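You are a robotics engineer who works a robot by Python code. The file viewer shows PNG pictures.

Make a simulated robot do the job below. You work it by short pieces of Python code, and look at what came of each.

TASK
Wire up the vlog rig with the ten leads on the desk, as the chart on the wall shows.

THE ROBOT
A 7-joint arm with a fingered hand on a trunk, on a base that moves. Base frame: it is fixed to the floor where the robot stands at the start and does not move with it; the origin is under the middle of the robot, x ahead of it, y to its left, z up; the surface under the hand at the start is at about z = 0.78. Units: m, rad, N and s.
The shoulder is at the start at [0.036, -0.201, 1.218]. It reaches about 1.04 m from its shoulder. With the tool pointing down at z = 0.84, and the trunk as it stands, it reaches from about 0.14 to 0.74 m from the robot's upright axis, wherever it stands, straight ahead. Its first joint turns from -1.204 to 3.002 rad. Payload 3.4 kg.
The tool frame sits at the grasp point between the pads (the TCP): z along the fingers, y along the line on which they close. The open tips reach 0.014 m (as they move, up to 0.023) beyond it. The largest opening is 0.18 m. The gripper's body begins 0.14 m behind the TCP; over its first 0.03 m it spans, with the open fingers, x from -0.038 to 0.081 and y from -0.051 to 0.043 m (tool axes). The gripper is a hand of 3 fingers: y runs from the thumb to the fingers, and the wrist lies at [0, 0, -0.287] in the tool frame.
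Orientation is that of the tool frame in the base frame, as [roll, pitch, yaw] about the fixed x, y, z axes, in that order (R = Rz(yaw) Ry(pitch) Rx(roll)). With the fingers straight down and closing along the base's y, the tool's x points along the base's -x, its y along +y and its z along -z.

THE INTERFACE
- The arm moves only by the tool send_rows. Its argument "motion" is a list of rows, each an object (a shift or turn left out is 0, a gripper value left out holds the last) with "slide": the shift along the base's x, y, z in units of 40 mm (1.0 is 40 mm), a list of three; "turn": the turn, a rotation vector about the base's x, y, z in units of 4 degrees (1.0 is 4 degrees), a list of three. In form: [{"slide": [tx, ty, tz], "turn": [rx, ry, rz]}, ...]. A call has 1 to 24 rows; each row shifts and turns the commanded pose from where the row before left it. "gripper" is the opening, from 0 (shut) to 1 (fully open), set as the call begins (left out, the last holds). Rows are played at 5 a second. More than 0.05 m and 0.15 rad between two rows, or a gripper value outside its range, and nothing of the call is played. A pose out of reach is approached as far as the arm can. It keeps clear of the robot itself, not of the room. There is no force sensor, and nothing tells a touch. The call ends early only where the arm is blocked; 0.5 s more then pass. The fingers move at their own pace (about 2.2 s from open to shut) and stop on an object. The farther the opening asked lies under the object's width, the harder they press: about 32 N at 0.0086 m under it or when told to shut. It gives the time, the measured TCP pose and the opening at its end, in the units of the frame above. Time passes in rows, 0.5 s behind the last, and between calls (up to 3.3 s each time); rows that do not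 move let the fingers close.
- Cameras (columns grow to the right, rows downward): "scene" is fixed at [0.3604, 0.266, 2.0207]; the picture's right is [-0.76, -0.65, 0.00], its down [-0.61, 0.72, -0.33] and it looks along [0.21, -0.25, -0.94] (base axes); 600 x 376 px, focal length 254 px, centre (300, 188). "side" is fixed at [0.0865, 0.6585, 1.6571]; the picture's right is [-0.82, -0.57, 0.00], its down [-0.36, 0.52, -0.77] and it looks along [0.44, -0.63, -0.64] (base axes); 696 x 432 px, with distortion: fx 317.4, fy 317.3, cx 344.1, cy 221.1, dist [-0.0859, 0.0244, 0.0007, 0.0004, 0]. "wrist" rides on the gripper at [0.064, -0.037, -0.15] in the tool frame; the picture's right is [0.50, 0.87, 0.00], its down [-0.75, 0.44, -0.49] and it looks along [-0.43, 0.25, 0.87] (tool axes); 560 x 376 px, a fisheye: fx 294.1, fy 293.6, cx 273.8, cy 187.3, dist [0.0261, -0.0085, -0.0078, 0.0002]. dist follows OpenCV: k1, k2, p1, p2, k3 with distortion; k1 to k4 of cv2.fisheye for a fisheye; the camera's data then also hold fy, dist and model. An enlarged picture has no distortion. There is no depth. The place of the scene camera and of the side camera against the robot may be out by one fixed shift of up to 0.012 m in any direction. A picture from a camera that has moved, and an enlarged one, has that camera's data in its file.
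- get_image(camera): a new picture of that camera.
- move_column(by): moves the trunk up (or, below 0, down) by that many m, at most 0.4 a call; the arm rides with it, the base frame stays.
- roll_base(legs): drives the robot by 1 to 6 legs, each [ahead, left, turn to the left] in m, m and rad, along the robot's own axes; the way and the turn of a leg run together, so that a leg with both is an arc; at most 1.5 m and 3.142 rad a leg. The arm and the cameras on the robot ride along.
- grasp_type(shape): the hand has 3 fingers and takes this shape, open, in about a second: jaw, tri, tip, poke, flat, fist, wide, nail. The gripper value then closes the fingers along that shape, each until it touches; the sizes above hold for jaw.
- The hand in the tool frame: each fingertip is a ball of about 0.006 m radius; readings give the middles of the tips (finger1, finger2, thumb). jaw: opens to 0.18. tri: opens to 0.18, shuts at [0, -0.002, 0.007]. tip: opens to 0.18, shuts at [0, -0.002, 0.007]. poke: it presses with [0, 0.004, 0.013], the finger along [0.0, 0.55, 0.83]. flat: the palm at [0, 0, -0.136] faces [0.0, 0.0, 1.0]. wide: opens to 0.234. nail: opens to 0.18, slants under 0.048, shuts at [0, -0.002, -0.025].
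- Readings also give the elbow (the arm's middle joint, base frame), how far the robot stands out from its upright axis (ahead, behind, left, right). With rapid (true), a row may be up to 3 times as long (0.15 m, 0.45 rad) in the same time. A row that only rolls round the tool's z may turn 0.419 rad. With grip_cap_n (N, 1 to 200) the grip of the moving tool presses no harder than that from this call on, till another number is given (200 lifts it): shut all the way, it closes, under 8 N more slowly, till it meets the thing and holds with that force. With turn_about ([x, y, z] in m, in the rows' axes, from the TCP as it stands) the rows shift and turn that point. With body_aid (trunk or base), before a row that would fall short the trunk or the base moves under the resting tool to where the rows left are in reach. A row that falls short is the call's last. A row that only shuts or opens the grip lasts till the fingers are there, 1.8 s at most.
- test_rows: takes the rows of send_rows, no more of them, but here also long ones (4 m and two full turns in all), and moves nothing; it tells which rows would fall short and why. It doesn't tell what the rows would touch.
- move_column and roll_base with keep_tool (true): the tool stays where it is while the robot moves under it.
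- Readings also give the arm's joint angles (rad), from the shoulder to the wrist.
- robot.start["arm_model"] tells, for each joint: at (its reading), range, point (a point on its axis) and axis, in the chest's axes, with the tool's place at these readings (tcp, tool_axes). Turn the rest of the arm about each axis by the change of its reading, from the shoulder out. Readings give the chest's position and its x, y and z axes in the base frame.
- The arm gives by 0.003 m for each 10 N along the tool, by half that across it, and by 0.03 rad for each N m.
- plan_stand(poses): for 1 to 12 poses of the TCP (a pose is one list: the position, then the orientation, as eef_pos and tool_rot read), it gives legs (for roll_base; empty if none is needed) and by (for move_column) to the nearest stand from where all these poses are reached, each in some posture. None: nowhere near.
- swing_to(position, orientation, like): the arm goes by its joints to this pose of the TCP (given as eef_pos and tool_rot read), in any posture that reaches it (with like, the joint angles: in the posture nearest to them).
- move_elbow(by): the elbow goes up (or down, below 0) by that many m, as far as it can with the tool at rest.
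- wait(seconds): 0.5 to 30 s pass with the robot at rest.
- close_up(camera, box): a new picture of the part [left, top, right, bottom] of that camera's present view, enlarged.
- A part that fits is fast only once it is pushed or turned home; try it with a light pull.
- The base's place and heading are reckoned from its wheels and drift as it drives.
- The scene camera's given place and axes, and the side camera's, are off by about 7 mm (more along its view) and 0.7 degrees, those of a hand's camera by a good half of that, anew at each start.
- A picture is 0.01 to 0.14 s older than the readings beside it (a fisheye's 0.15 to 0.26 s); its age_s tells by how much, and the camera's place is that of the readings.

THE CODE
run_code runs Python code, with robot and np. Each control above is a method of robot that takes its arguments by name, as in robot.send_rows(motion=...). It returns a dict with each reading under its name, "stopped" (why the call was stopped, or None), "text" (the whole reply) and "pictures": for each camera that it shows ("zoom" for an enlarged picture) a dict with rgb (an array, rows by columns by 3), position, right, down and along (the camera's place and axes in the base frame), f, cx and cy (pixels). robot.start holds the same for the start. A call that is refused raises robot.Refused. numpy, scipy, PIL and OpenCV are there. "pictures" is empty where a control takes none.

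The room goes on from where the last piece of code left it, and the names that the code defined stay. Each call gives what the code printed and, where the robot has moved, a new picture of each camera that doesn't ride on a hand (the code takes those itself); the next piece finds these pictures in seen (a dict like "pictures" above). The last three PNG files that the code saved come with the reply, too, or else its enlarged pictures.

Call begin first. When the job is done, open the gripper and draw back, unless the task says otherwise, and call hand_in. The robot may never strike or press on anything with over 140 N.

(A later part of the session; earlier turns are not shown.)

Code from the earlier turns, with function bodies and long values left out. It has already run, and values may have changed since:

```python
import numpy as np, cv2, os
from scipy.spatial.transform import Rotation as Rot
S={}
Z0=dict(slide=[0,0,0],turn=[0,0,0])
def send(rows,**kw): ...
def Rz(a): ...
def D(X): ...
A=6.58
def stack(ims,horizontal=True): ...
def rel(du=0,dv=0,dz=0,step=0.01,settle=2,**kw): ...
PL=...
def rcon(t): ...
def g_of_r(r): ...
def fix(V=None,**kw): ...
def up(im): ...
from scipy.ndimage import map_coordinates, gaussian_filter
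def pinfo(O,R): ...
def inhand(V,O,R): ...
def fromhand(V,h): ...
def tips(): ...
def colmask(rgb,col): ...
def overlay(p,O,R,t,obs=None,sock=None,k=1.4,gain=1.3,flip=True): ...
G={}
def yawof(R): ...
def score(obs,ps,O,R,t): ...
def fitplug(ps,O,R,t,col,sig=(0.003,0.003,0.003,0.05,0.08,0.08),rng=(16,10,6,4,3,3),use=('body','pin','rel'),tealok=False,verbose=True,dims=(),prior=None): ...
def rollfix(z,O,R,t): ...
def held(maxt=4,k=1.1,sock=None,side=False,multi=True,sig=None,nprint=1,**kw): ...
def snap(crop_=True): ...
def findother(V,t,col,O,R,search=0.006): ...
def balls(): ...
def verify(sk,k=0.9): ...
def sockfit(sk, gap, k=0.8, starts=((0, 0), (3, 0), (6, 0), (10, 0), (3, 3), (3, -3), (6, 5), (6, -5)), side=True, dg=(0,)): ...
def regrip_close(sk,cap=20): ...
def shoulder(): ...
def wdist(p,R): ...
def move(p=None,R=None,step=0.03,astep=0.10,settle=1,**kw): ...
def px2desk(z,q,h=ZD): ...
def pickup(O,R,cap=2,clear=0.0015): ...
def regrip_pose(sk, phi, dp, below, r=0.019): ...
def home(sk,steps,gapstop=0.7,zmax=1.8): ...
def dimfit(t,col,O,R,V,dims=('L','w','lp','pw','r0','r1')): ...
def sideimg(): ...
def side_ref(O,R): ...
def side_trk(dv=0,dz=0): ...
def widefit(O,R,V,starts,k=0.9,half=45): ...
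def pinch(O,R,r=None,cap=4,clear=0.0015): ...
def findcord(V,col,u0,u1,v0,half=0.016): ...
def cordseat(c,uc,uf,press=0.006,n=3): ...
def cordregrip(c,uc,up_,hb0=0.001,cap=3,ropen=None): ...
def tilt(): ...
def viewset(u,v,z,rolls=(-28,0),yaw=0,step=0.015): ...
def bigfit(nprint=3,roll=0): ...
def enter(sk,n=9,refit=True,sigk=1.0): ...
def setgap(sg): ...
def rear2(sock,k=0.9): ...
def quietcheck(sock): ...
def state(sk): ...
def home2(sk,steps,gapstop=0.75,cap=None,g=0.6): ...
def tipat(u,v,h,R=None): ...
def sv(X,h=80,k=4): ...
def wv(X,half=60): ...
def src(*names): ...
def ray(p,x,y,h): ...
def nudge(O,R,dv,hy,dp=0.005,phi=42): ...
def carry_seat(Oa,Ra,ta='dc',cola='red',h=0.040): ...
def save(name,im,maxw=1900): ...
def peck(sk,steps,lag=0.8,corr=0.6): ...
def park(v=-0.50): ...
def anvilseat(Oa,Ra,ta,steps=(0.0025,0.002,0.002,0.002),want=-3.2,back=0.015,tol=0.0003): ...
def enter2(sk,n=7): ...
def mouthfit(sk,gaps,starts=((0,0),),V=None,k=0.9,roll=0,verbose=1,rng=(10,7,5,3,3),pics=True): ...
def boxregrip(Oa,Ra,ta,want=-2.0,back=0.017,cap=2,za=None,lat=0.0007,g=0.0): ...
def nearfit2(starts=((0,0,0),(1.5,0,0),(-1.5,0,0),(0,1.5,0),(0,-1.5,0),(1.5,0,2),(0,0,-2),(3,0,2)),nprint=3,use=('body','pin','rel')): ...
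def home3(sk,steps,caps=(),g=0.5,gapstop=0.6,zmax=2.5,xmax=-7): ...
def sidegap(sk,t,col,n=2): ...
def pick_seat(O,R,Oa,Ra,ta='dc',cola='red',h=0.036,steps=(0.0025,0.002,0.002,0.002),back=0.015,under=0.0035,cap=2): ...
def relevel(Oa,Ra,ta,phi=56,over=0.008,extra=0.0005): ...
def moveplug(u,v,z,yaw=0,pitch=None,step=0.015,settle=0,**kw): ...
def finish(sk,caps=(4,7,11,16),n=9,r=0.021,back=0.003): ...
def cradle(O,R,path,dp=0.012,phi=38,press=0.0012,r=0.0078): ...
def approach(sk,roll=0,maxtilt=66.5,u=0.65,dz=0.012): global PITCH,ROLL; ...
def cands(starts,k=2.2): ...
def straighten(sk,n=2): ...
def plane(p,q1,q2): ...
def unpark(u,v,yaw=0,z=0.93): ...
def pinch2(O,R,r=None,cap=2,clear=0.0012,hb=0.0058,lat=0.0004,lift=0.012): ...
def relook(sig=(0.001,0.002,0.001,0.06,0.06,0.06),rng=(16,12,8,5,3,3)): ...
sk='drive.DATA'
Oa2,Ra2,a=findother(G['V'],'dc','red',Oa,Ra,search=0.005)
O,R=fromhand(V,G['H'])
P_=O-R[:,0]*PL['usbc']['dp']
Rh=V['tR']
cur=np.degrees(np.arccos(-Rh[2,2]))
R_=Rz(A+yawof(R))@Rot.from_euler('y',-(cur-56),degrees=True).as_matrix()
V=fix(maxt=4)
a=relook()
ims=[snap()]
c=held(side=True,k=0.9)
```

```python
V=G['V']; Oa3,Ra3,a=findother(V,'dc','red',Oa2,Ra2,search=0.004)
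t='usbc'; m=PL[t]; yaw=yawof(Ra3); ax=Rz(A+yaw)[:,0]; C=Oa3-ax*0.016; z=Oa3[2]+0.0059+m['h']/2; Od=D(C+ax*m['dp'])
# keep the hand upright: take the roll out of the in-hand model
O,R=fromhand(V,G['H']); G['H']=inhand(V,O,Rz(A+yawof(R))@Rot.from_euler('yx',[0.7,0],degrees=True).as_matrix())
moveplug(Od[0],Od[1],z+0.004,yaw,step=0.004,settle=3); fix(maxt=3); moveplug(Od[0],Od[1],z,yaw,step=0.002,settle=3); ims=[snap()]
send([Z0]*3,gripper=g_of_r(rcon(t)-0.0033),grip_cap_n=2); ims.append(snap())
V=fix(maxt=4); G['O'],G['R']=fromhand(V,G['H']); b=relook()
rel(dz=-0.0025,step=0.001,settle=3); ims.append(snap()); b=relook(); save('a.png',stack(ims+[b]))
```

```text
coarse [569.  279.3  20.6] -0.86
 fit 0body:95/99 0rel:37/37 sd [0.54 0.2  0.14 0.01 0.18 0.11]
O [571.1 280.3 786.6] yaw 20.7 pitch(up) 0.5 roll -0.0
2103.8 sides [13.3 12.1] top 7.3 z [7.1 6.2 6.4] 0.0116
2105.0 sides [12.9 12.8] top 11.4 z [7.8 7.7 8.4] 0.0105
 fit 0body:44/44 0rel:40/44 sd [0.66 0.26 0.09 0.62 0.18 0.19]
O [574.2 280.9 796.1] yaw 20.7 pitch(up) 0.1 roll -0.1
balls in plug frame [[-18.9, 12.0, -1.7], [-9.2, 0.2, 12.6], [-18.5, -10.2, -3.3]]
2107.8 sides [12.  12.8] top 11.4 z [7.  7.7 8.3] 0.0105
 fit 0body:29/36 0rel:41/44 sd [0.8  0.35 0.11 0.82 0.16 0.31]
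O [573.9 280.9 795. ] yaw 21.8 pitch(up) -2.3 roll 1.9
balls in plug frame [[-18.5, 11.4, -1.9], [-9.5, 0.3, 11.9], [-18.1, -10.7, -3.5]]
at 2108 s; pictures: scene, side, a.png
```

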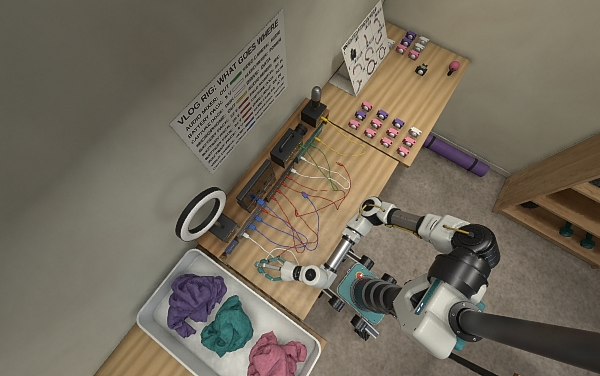

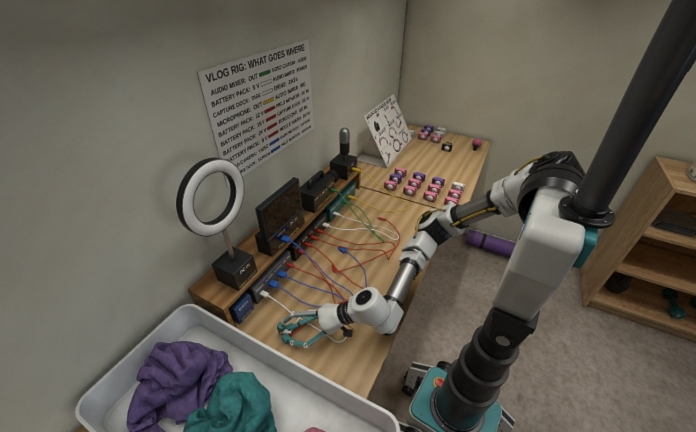

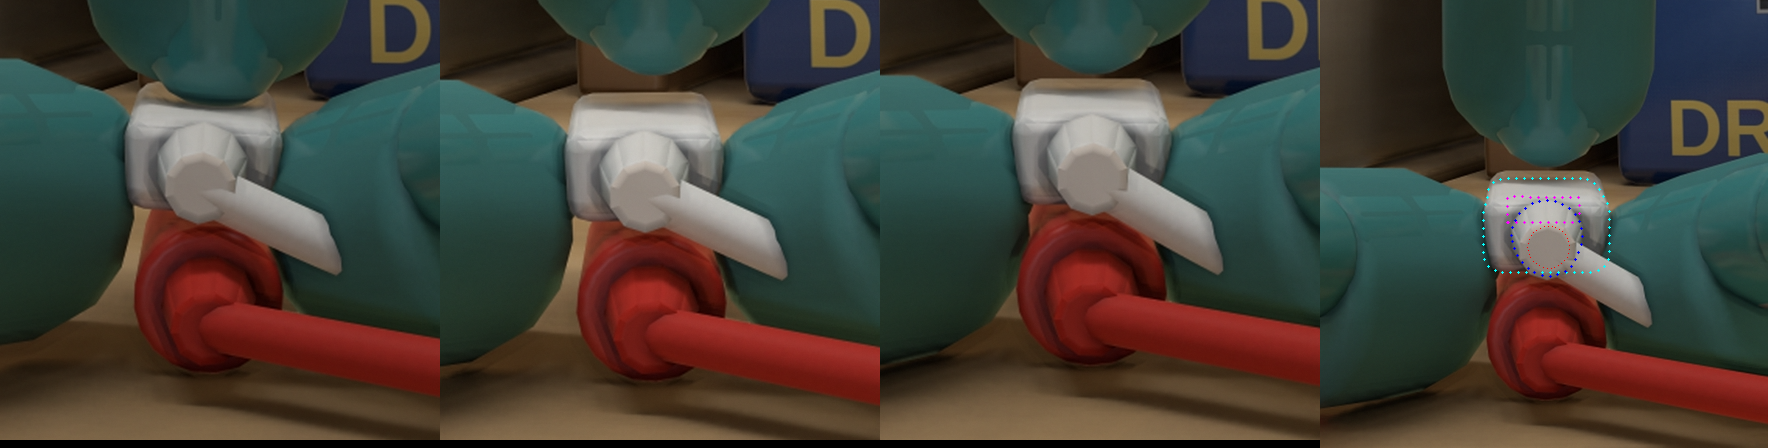

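```python
ims=[]
for c in (2,3,4): send([Z0]*3,gripper=0.0,grip_cap_n=c)
ims.append(snap()); rel(dz=0.005,step=0.001,settle=2); ims.append(snap()); rel(dz=0.012,step=0.002,settle=2); ims.append(snap()); save('a.png',stack(ims))
c=held(side=True,k=0.9); balls(); save('b.png',c)
```

```text
2110.1 sides [13.3 10.1] top 7.2 z [7.  6.9 7.1] 0.0088
2111.5 sides [13.3 10.7] top 6.6 z [7.  6.1 6. ] 0.0084
2113.2 sides [13.3 10.7] top 6.6 z [7.  6.1 6. ] 0.0084
  roll weak 0.6
2113.2 sc 190 O [574.2 280.8 808.1] yaw 19.7 pitch(up) -4.7 roll 4.4 [13.3  6.6 10.7] n 45
balls in plug frame [[-18.6, 12.6, -1.2], [-14.0, 0.8, 9.0], [-19.5, -9.4, -1.0]]
at 2113 s; pictures: scene, side, a.png, b.png
```

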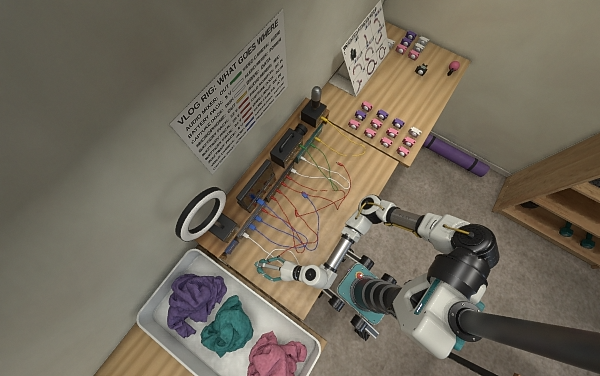

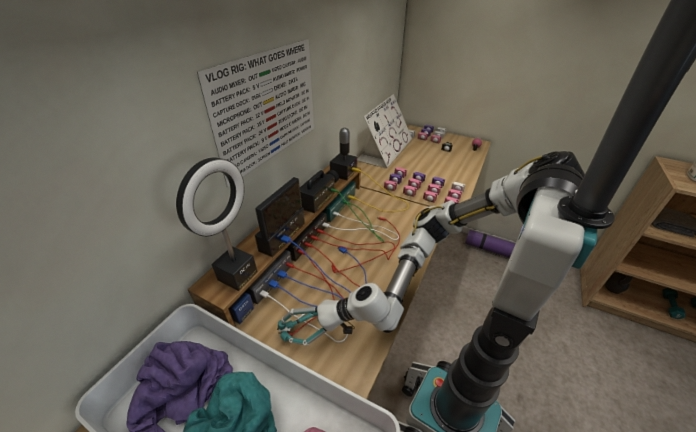

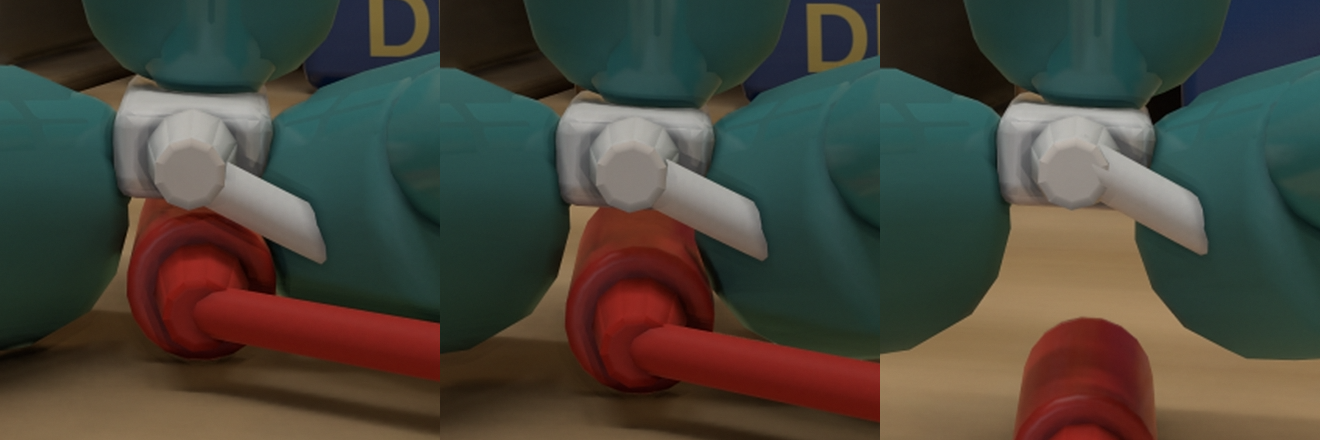

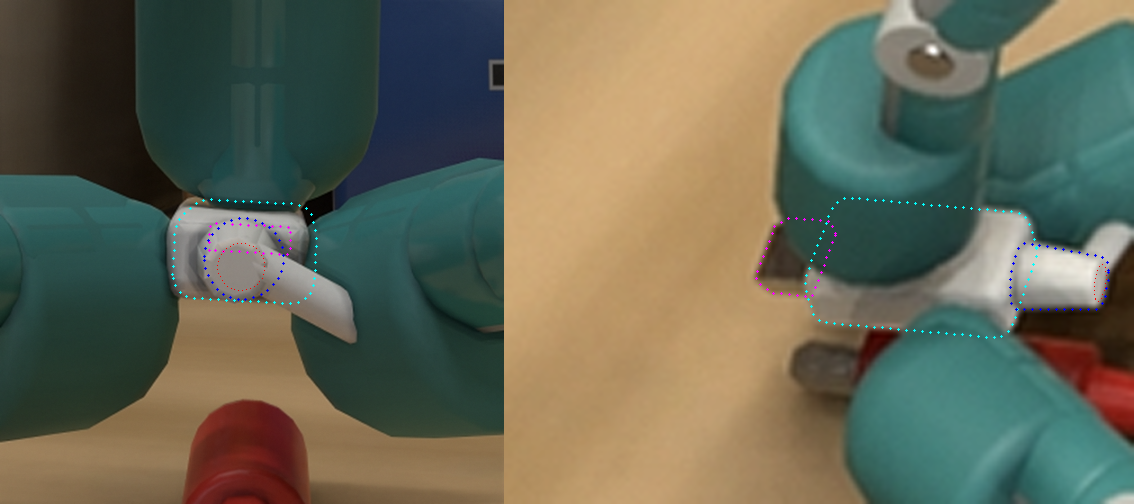

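```python
ims=[]
for u in (0.595,0.62,0.645):
    moveplug(u,0.282,0.822,18,pitch=-2,step=0.005,settle=1); ims.append(snap())
save('b.png',stack(ims))
viewset(0.655,0.280,0.824,yaw=18,rolls=(-22,0),step=0.006); save('a.png',bigfit(nprint=5)); print(tips())
```

```text
2114.9 sides [13.3 10.7] top 6.6 z [7.  6.1 6. ] 0.0084
2116.4 sides [13.3 10.7] top 6.6 z [7.  6.1 6. ] 0.0084
2117.9 sides [13.3 10.7] top 6.6 z [7.  6.1 6. ] 0.0084
n [32, 38]
 fit 0body:10/12 0rel:46/53 1body:11/11 1pin:29/29 2body:21/21 2pin:22/22 sd [0.11 0.08 0.09 1.16 0.24 0.25]
sc 356 O [653.9 280.5 824.1] yaw 19.0 pitch(up) -0.4 roll 1.0
sc 352 O [653.9 280.5 824.1] yaw 19.0 pitch(up) -0.4 roll 0.8
sc 345 O [653.9 280.5 824.1] yaw 19.0 pitch(up) -0.4 roll 0.5
sc 343 O [653.8 280.6 824.2] yaw 20.8 pitch(up) 1.8 roll 1.5
sc 340 O [653.9 280.5 824.2] yaw 19.1 pitch(up) -0.3 roll 0.5
balls in plug frame [[-17.8, 11.9, -1.2], [-14.6, 0.4, 8.5], [-19.2, -10.1, -0.7]]
tilt 61.7
[13.3  5.5 10.7]
at 2122 s; pictures: scene, side, b.png, a.png
```

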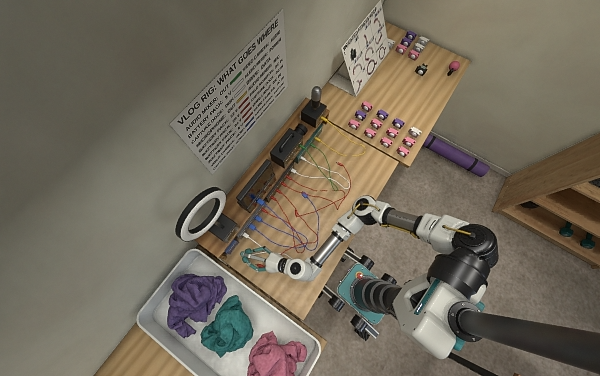

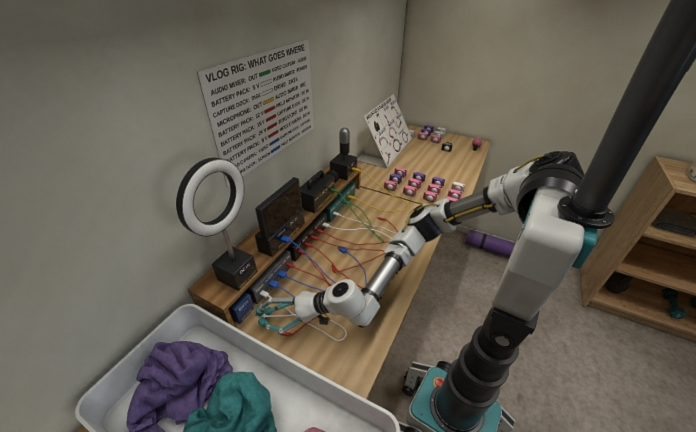

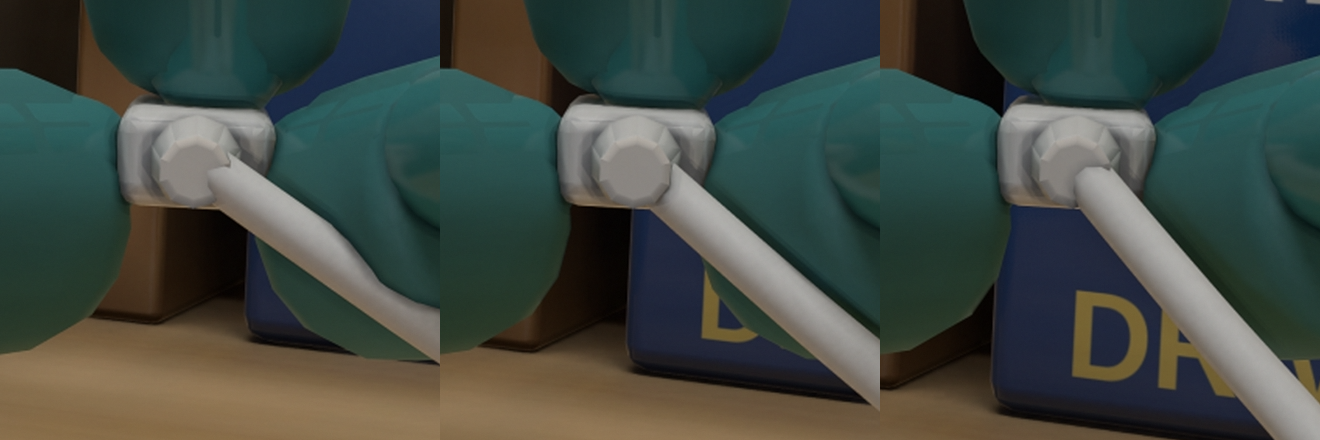

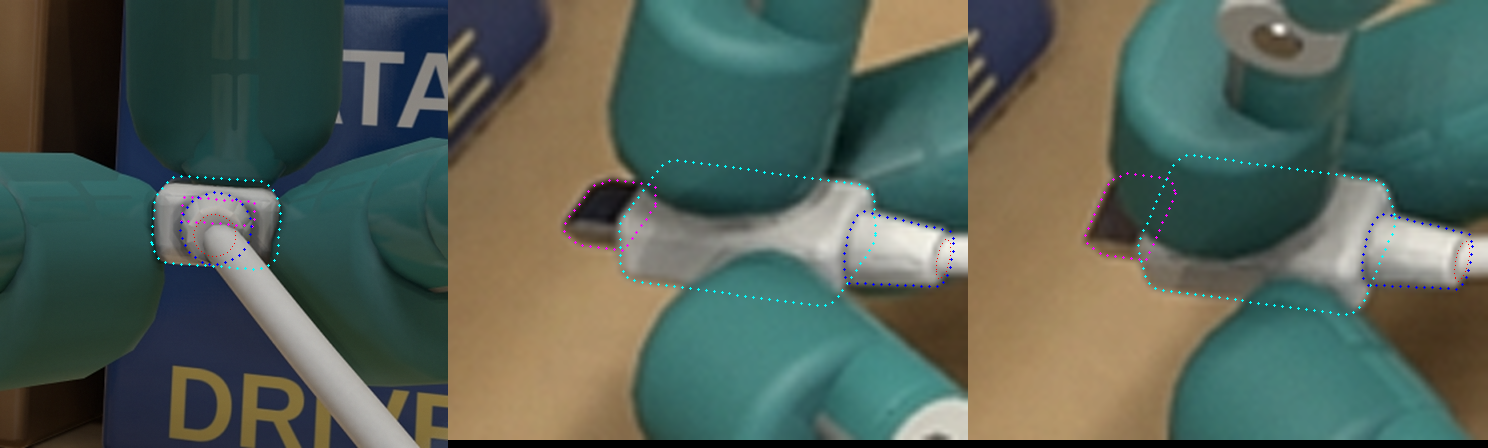

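```python
O1,R1=approach(sk,roll=0,u=0.665,dz=0.005); print(pinfo(O1,rollfix(G['z'],O1,R1,'usbc')))
save('b.png',stack([overlay(G['z'],O1,R1,'usbc',k=1.5,gain=1.0),overlay(G['zs'],O1,R1,'usbc',k=7.5,flip=False,sock=sk)])); print(np.round(S['joint angles'],2))
```

```text
PITCH 0.0
2123.9 tip [-33.49   0.2    3.85] gap 40.1 ypr 0.7 0.2 0.1 rear shift left -0.26 up -0.23 (0.96) [12.7  5.5 10.7] n 43
2125.5 tip [-12.36   1.38   0.8 ] gap 19.0 ypr -0.4 0.1 0.2 rear shift left -0.37 up -0.14 (0.86) [12.7  5.1 11.2] n 42
2127.0 tip [-4.58 -1.35 -0.96] gap 11.2 ypr -0.4 -0.4 -0.1 rear shift left -0.33 up -0.31 (0.81) [12.7  5.6 11.2] n 40
2127.9 tip [-2.24 -0.3  -1.44] gap 8.9 ypr -0.4 -0.4 -0.1 rear shift left -0.27 up -0.30 (0.78) [12.7  5.6 11.2] n 38
2128.6 tip [-1.76  0.44 -0.01] gap 8.4 ypr -0.4 -0.4 -0.1 rear shift left -0.38 up -0.33 (0.79) [12.7  5.6 11.2] n 34
2129.3 tip [-1.7   0.56  0.62] gap 8.4 ypr -0.4 -0.3 -0.1 rear shift left -0.30 up -0.31 (0.81) [12.7  5.6 11.2] n 34
2129.3 tip [-1.7   0.56  0.62] gap 8.3 ypr -0.4 -0.3 -0.1 rear shift left -0.31 up -0.31 (0.81) [12.7  5.6 11.2] n 34
sc 105 O [695.7 282.5 815.2] yaw 1.0 pitch(up) -3.3 roll -0.9 tip [-1.82  1.01 -1.05]
sc 100 O [695.6 282.7 815.9] yaw 1.5 pitch(up) -1.9 roll 0.6 tip [-1.94  1.32 -0.26]
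sc 100 O [695.6 282.5 815.5] yaw 1.0 pitch(up) -2.7 roll 0.7 tip [-1.93  1.07 -0.7 ]
O [695.7 282.5 815.2] yaw 1.0 pitch(up) -3.3 roll -0.3
[ 0.84 -0.25 -1.68  1.05 -0.25 -1.26  0.58]
at 2129 s; pictures: scene, side, a.png, b.png
```

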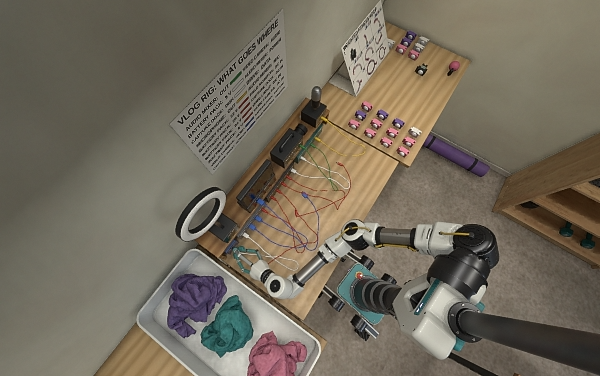

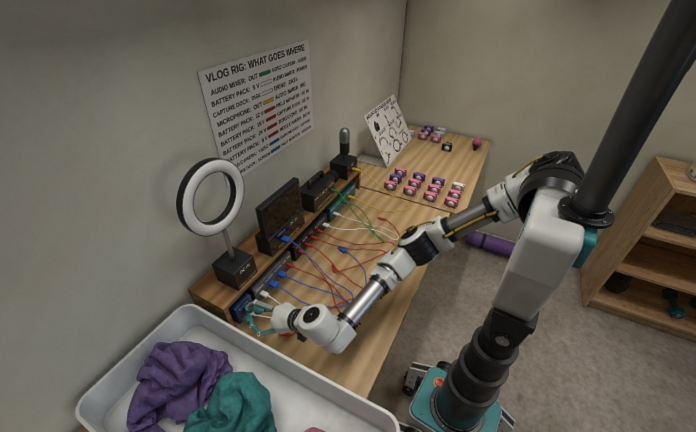

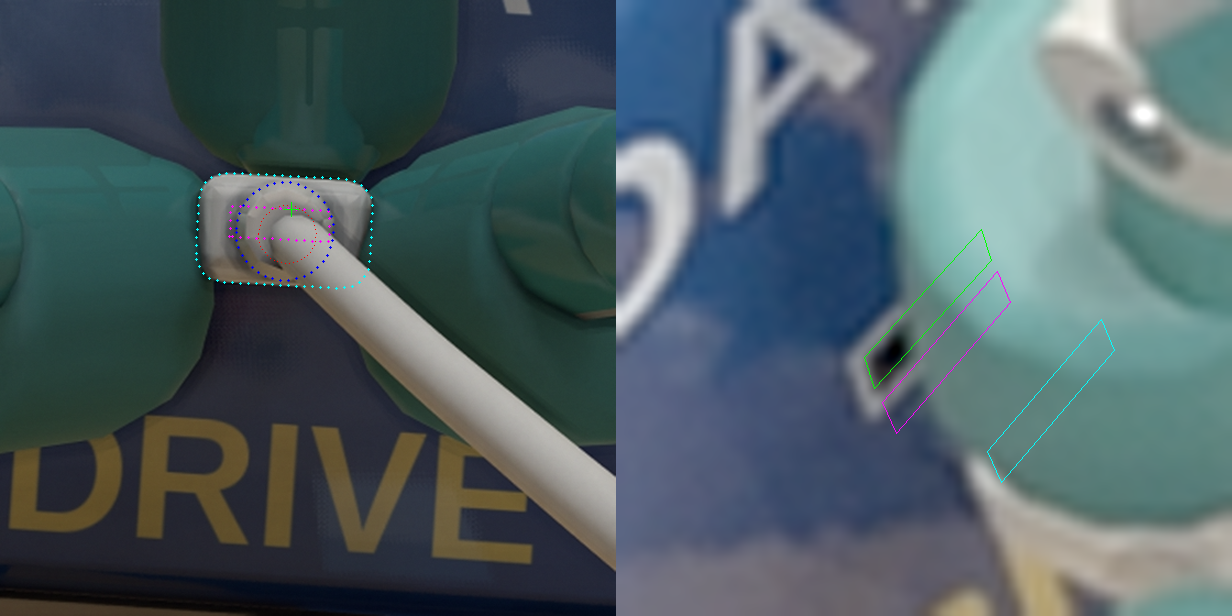

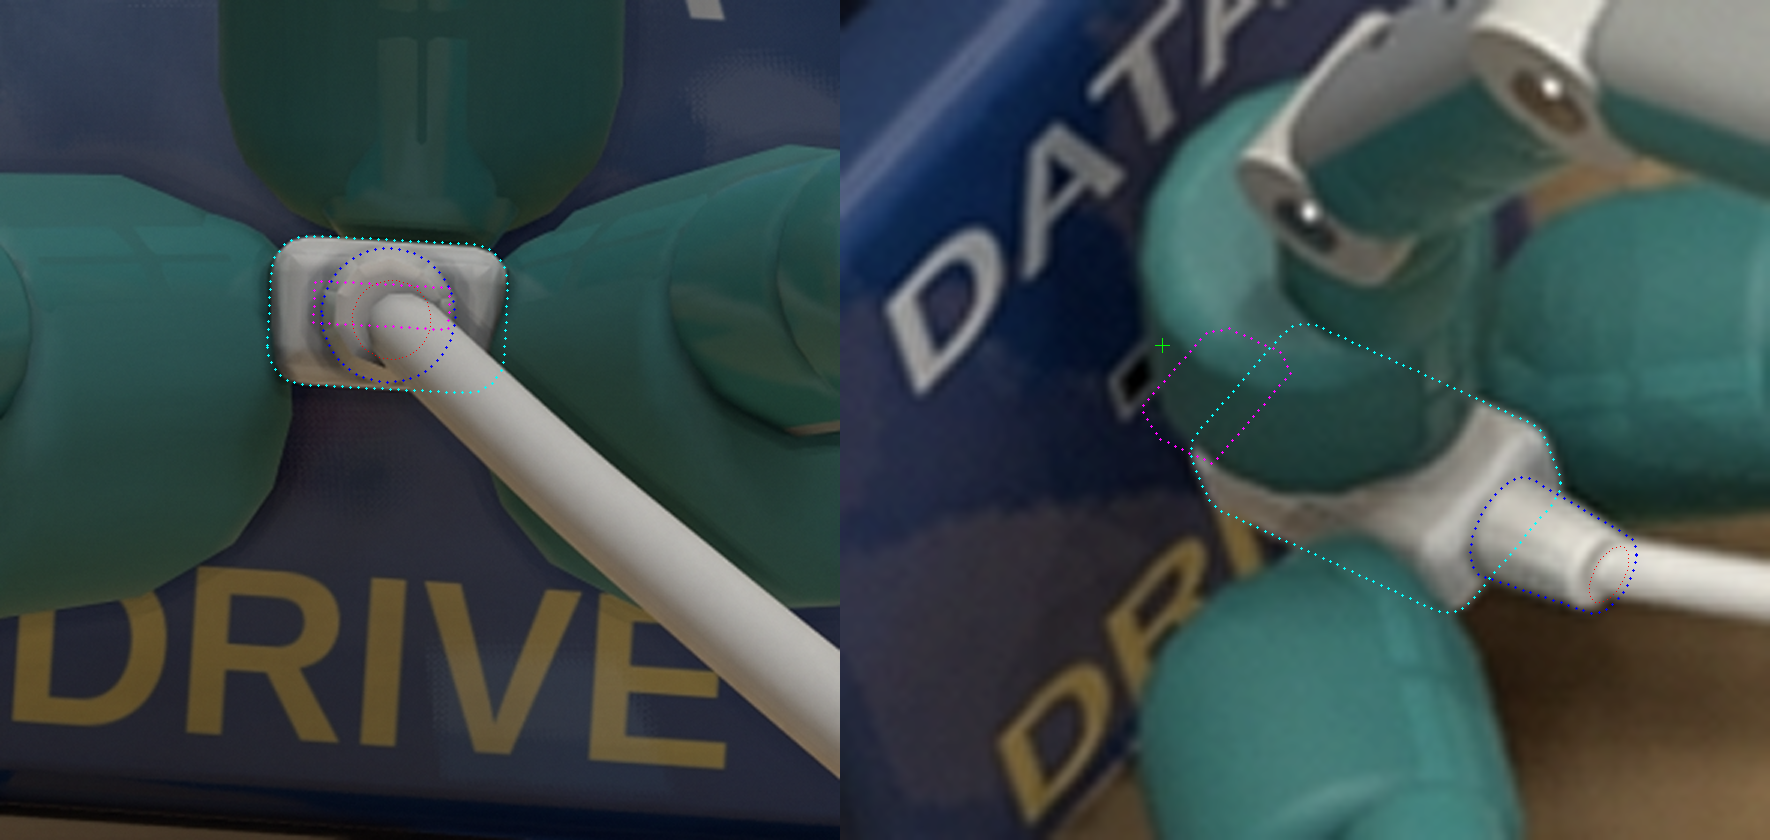

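```python
rel(du=-0.028,dz=0.003,step=0.006,settle=1)
for c in (5,6,7): send([Z0]*3,grip_cap_n=c)
print(tips()); c=held(side=True,k=0.8); balls()
viewset(0.664,0.282,0.820,yaw=0,rolls=(-32,-16,0),step=0.006); a=bigfit(nprint=6); save('a.png',a); print(tips())
ps=G['mv']; save('b.png',stack([overlay(p,G['O'],G['R'],'usbc',k=6.2,flip=False) for p in ps[1:]]))
```

```text
[12.8  3.8 10.6]
2133.0 sc 94 O [667.4 281.2 818.9] yaw -1.6 pitch(up) -3.8 roll -1.2 [12.8  3.8 10.6] n 45
balls in plug frame [[-17.4, 11.7, -0.8], [-14.9, -0.2, 7.8], [-17.2, -9.5, -0.7]]
n [37, 45, 47]
 fit 0rel:50/59 1body:4/4 1pin:26/26 2body:7/7 2pin:19/19 3body:13/13 3pin:9/9 sd [0.19 0.19 0.18 1.3  0.43 0.48]
sc 299 O [664.5 282.  819.2] yaw -1.2 pitch(up) -2.4 roll 1.2
sc 296 O [665.  281.5 818.7] yaw -2.4 pitch(up) -3.4 roll 0.2
sc 293 O [664.9 281.6 818.7] yaw -2.3 pitch(up) -3.4 roll 0.2
sc 291 O [664.5 281.9 819.1] yaw -1.3 pitch(up) -2.4 roll 0.5
sc 286 O [664.5 282.  819.1] yaw -1.4 pitch(up) -2.4 roll 0.4
sc 284 O [664.9 281.6 818.7] yaw -2.3 pitch(up) -3.4 roll 0.2
balls in plug frame [[-17.2, 10.8, -1.0], [-15.7, -0.4, 8.0], [-17.6, -9.3, 0.0]]
tilt 67.5
[12.3  3.8  9.9]
at 2139 s; pictures: scene, side, a.png, b.png
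```

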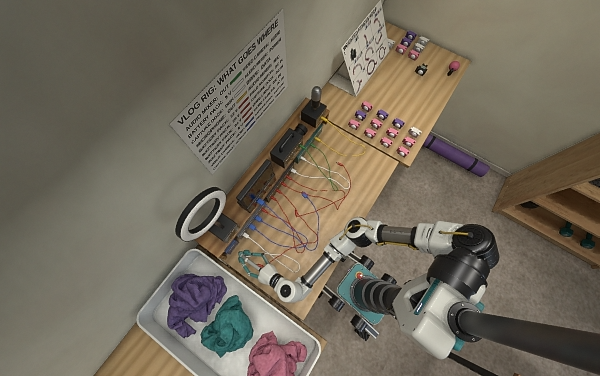

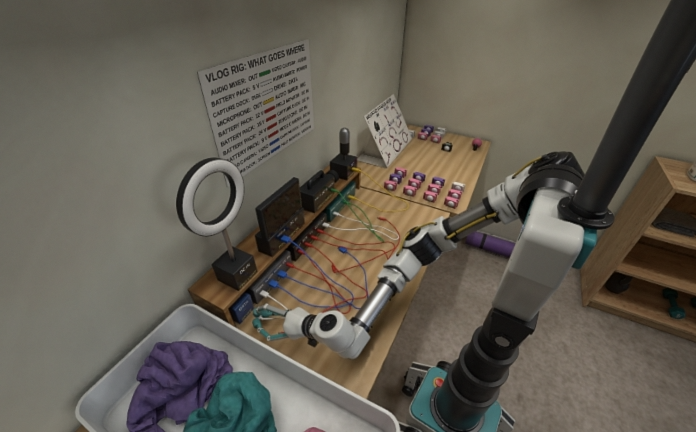

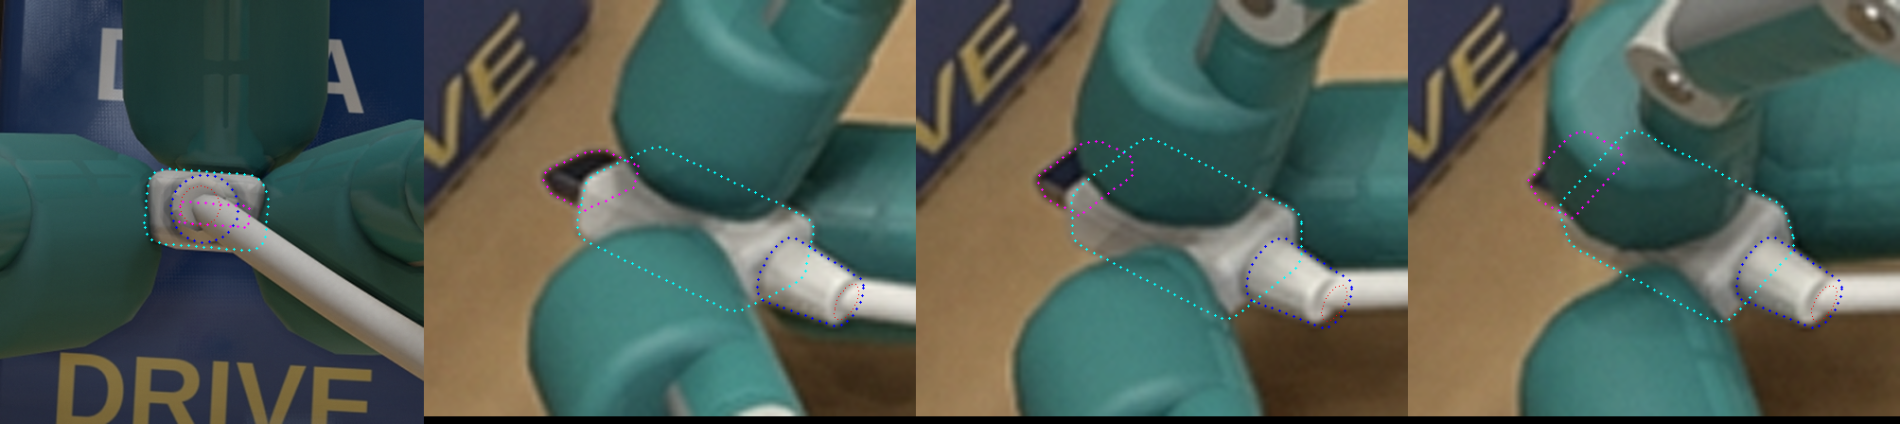

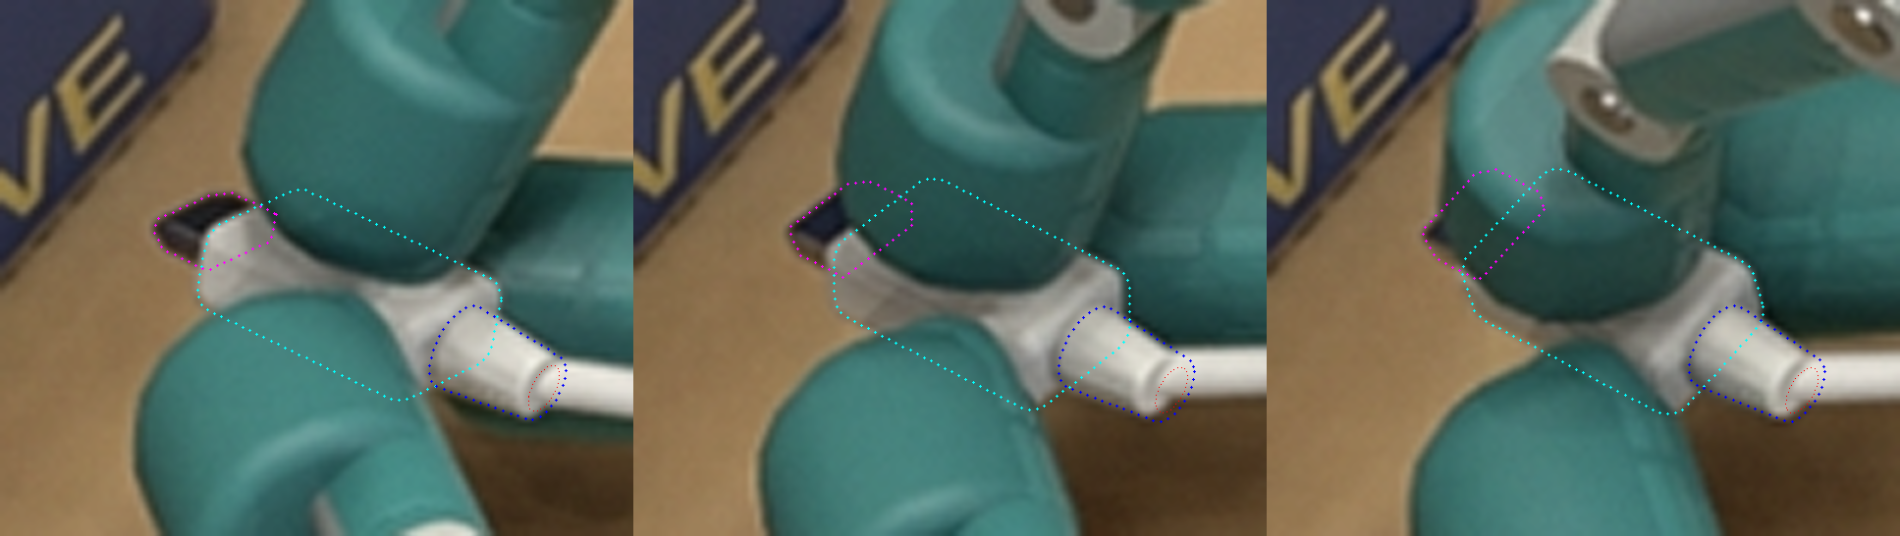

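```python
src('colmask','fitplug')
z=G['mv'][0]; save('a.png',stack([cv2.resize(up(np.clip(z['rgb']*1.6,0,255).astype(np.uint8))[130:430,130:430],None,fx=3,fy=3,interpolation=cv2.INTER_CUBIC),overlay(z,G['O'],G['R'],'usbc',k=3,gain=1.6)[390:1290,390:1290]]))
```

```text
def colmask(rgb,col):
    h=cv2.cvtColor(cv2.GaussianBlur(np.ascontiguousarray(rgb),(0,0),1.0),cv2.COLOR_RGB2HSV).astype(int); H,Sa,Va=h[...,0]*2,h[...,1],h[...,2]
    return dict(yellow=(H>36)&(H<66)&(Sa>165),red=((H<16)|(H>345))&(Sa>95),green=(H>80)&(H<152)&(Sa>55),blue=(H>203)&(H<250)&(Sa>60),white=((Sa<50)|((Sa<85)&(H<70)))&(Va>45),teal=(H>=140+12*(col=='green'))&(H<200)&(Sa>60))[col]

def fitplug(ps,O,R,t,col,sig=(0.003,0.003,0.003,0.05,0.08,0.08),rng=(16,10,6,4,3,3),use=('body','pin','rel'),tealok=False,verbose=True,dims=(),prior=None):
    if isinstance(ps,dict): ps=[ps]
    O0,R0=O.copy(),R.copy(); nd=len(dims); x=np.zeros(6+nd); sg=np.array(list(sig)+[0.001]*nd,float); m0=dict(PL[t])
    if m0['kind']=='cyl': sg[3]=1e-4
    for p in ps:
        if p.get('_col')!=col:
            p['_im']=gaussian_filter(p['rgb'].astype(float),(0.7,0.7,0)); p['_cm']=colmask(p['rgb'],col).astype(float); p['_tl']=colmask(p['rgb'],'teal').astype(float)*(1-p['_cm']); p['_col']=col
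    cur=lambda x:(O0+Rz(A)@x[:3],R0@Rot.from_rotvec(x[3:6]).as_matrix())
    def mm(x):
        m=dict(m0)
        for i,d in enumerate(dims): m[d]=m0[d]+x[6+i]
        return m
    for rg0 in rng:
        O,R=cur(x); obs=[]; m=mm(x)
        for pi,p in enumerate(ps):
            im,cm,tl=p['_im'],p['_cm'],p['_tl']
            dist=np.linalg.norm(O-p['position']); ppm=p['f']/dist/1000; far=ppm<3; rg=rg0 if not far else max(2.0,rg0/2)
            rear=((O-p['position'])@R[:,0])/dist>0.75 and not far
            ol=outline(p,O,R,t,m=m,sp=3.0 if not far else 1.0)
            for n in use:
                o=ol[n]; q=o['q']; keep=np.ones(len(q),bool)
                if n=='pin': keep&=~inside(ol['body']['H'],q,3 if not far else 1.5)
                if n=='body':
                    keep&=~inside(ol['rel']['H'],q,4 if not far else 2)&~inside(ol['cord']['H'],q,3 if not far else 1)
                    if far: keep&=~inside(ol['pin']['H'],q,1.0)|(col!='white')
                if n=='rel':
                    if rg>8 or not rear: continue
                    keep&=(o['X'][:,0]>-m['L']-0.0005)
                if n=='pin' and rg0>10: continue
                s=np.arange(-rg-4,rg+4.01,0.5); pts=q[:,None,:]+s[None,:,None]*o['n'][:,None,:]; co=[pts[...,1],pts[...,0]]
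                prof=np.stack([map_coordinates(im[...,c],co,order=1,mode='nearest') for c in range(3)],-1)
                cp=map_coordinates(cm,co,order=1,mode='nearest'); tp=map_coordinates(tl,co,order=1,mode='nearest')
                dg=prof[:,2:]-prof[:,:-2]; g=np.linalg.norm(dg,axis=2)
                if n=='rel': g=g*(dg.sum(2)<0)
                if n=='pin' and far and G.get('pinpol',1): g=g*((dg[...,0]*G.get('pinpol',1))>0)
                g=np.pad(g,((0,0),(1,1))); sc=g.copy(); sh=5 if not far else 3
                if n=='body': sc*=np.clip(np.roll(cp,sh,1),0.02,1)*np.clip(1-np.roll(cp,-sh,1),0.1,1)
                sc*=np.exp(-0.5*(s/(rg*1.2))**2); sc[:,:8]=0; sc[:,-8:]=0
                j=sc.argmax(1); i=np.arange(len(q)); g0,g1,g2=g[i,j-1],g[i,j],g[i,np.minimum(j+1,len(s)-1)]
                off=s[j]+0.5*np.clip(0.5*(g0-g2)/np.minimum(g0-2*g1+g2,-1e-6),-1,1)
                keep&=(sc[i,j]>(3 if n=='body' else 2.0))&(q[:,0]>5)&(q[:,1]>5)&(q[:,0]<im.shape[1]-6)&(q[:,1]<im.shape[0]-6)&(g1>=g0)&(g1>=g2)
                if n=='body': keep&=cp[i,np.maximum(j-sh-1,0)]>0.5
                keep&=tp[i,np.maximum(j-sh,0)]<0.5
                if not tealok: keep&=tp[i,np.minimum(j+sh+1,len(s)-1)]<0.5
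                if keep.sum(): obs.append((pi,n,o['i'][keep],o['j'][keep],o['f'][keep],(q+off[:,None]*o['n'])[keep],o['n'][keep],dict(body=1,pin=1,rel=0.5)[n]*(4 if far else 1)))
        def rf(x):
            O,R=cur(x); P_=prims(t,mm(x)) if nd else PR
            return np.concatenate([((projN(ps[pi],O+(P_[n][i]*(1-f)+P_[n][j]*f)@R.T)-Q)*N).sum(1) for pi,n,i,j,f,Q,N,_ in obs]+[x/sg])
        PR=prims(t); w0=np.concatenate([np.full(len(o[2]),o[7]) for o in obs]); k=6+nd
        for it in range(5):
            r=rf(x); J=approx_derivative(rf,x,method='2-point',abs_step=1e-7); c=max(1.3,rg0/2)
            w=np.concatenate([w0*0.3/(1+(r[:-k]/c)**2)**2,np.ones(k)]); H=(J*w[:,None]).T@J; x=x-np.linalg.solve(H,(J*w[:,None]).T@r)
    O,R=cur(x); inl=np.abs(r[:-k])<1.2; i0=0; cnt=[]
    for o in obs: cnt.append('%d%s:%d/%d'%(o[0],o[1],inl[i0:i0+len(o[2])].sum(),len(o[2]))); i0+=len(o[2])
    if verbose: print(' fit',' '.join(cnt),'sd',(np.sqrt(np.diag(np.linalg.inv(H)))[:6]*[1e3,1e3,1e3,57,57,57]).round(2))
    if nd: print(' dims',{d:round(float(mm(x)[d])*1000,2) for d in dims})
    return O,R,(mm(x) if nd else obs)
at 2139 s; pictures: a.png
```

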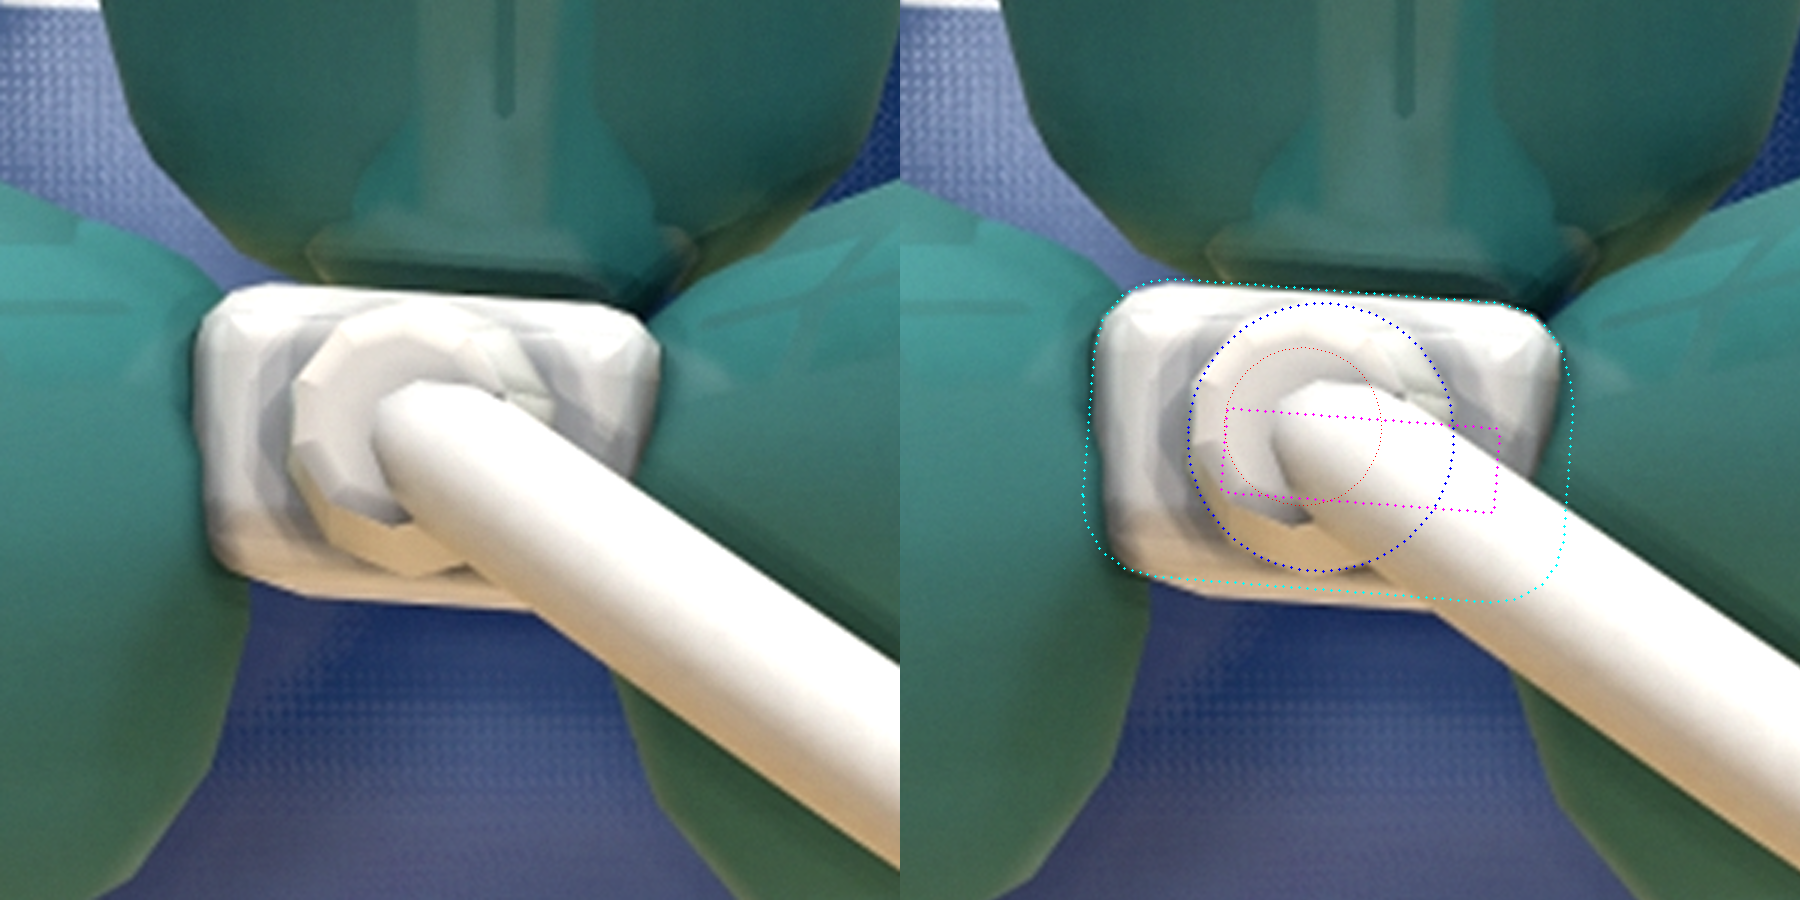

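```python
_colmask0=colmask
def prepw(p):
    rgb=p['rgb']; h=cv2.cvtColor(cv2.GaussianBlur(np.ascontiguousarray(rgb),(0,0),1.0),cv2.COLOR_RGB2HSV).astype(int); H,Sa,Va=h[...,0]*2,h[...,1],h[...,2]
    m=(((Sa<45)|((Sa<140)&(H<60)))&(Va>60)).astype(float)
    p['_im']=gaussian_filter(rgb.astype(float),(0.7,0.7,0)); p['_cm']=m; p['_tl']=colmask(rgb,'teal').astype(float)*(1-m)*0; p['_col']='white'; return p
z=prepw(G['mv'][0]); t='usbc'; V0=G['V']; O,R=G['O'],G['R']; m=PL[t]; P_=O-R[:,0]*m['dp']; res=[]; ps=G['mv']
# fingers hide the sides: keep teal veto there only
z['_tl']=colmask(z['rgb'],'teal').astype(float)*(1-z['_cm'])
for dp_ in (0,-1,-2):
  for dy in (0,-1,-2,1):
    R_=R@Rot.from_euler('yz',[-dp_,dy],degrees=True).as_matrix()
    O1,R1,obs=fitplug(ps,P_+R_[:,0]*m['dp'],R_,t,'white',sig=(0.002,0.002,0.002,0.03,0.1,0.1),rng=(6,4,3,3),verbose=False); res.append((score(obs,ps,O1,R1,t),O1,R1))
res.sort(key=lambda a:-a[0])
for s,o,r in res[:6]: print(int(s),pinfo(o,r))
_,O1,R1=res[0]; O1,R1,_=fitplug(ps,O1,R1,t,'white',sig=(0.002,0.002,0.002,0.03,0.1,0.1),rng=(3,3))
save('a.png',stack([overlay(z,O1,R1,'usbc',k=3,gain=1.6)[500:1150,450:1200]]+[overlay(p,O1,R1,'usbc',k=6.2,flip=False)[:, 50:620] for p in ps[1:3]]))
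```

```text
299 O [664.9 281.6 818.7] yaw -2.3 pitch(up) -3.4 roll 0.4
293 O [664.9 281.6 818.7] yaw -2.3 pitch(up) -3.4 roll 0.4
292 O [664.9 281.6 818.7] yaw -2.2 pitch(up) -3.4 roll 0.5
289 O [664.9 281.6 818.7] yaw -2.2 pitch(up) -3.4 roll 0.4
289 O [664.9 281.6 818.7] yaw -2.3 pitch(up) -3.4 roll 0.5
284 O [664.9 281.6 818.7] yaw -2.3 pitch(up) -3.4 roll 0.4
 fit 0body:30/32 0rel:37/41 1body:5/5 1pin:22/22 2body:6/7 2pin:18/18 3body:12/12 3pin:11/11 sd [0.11 0.1  0.04 0.68 0.17 0.29]
at 2139 s; pictures: a.png
```

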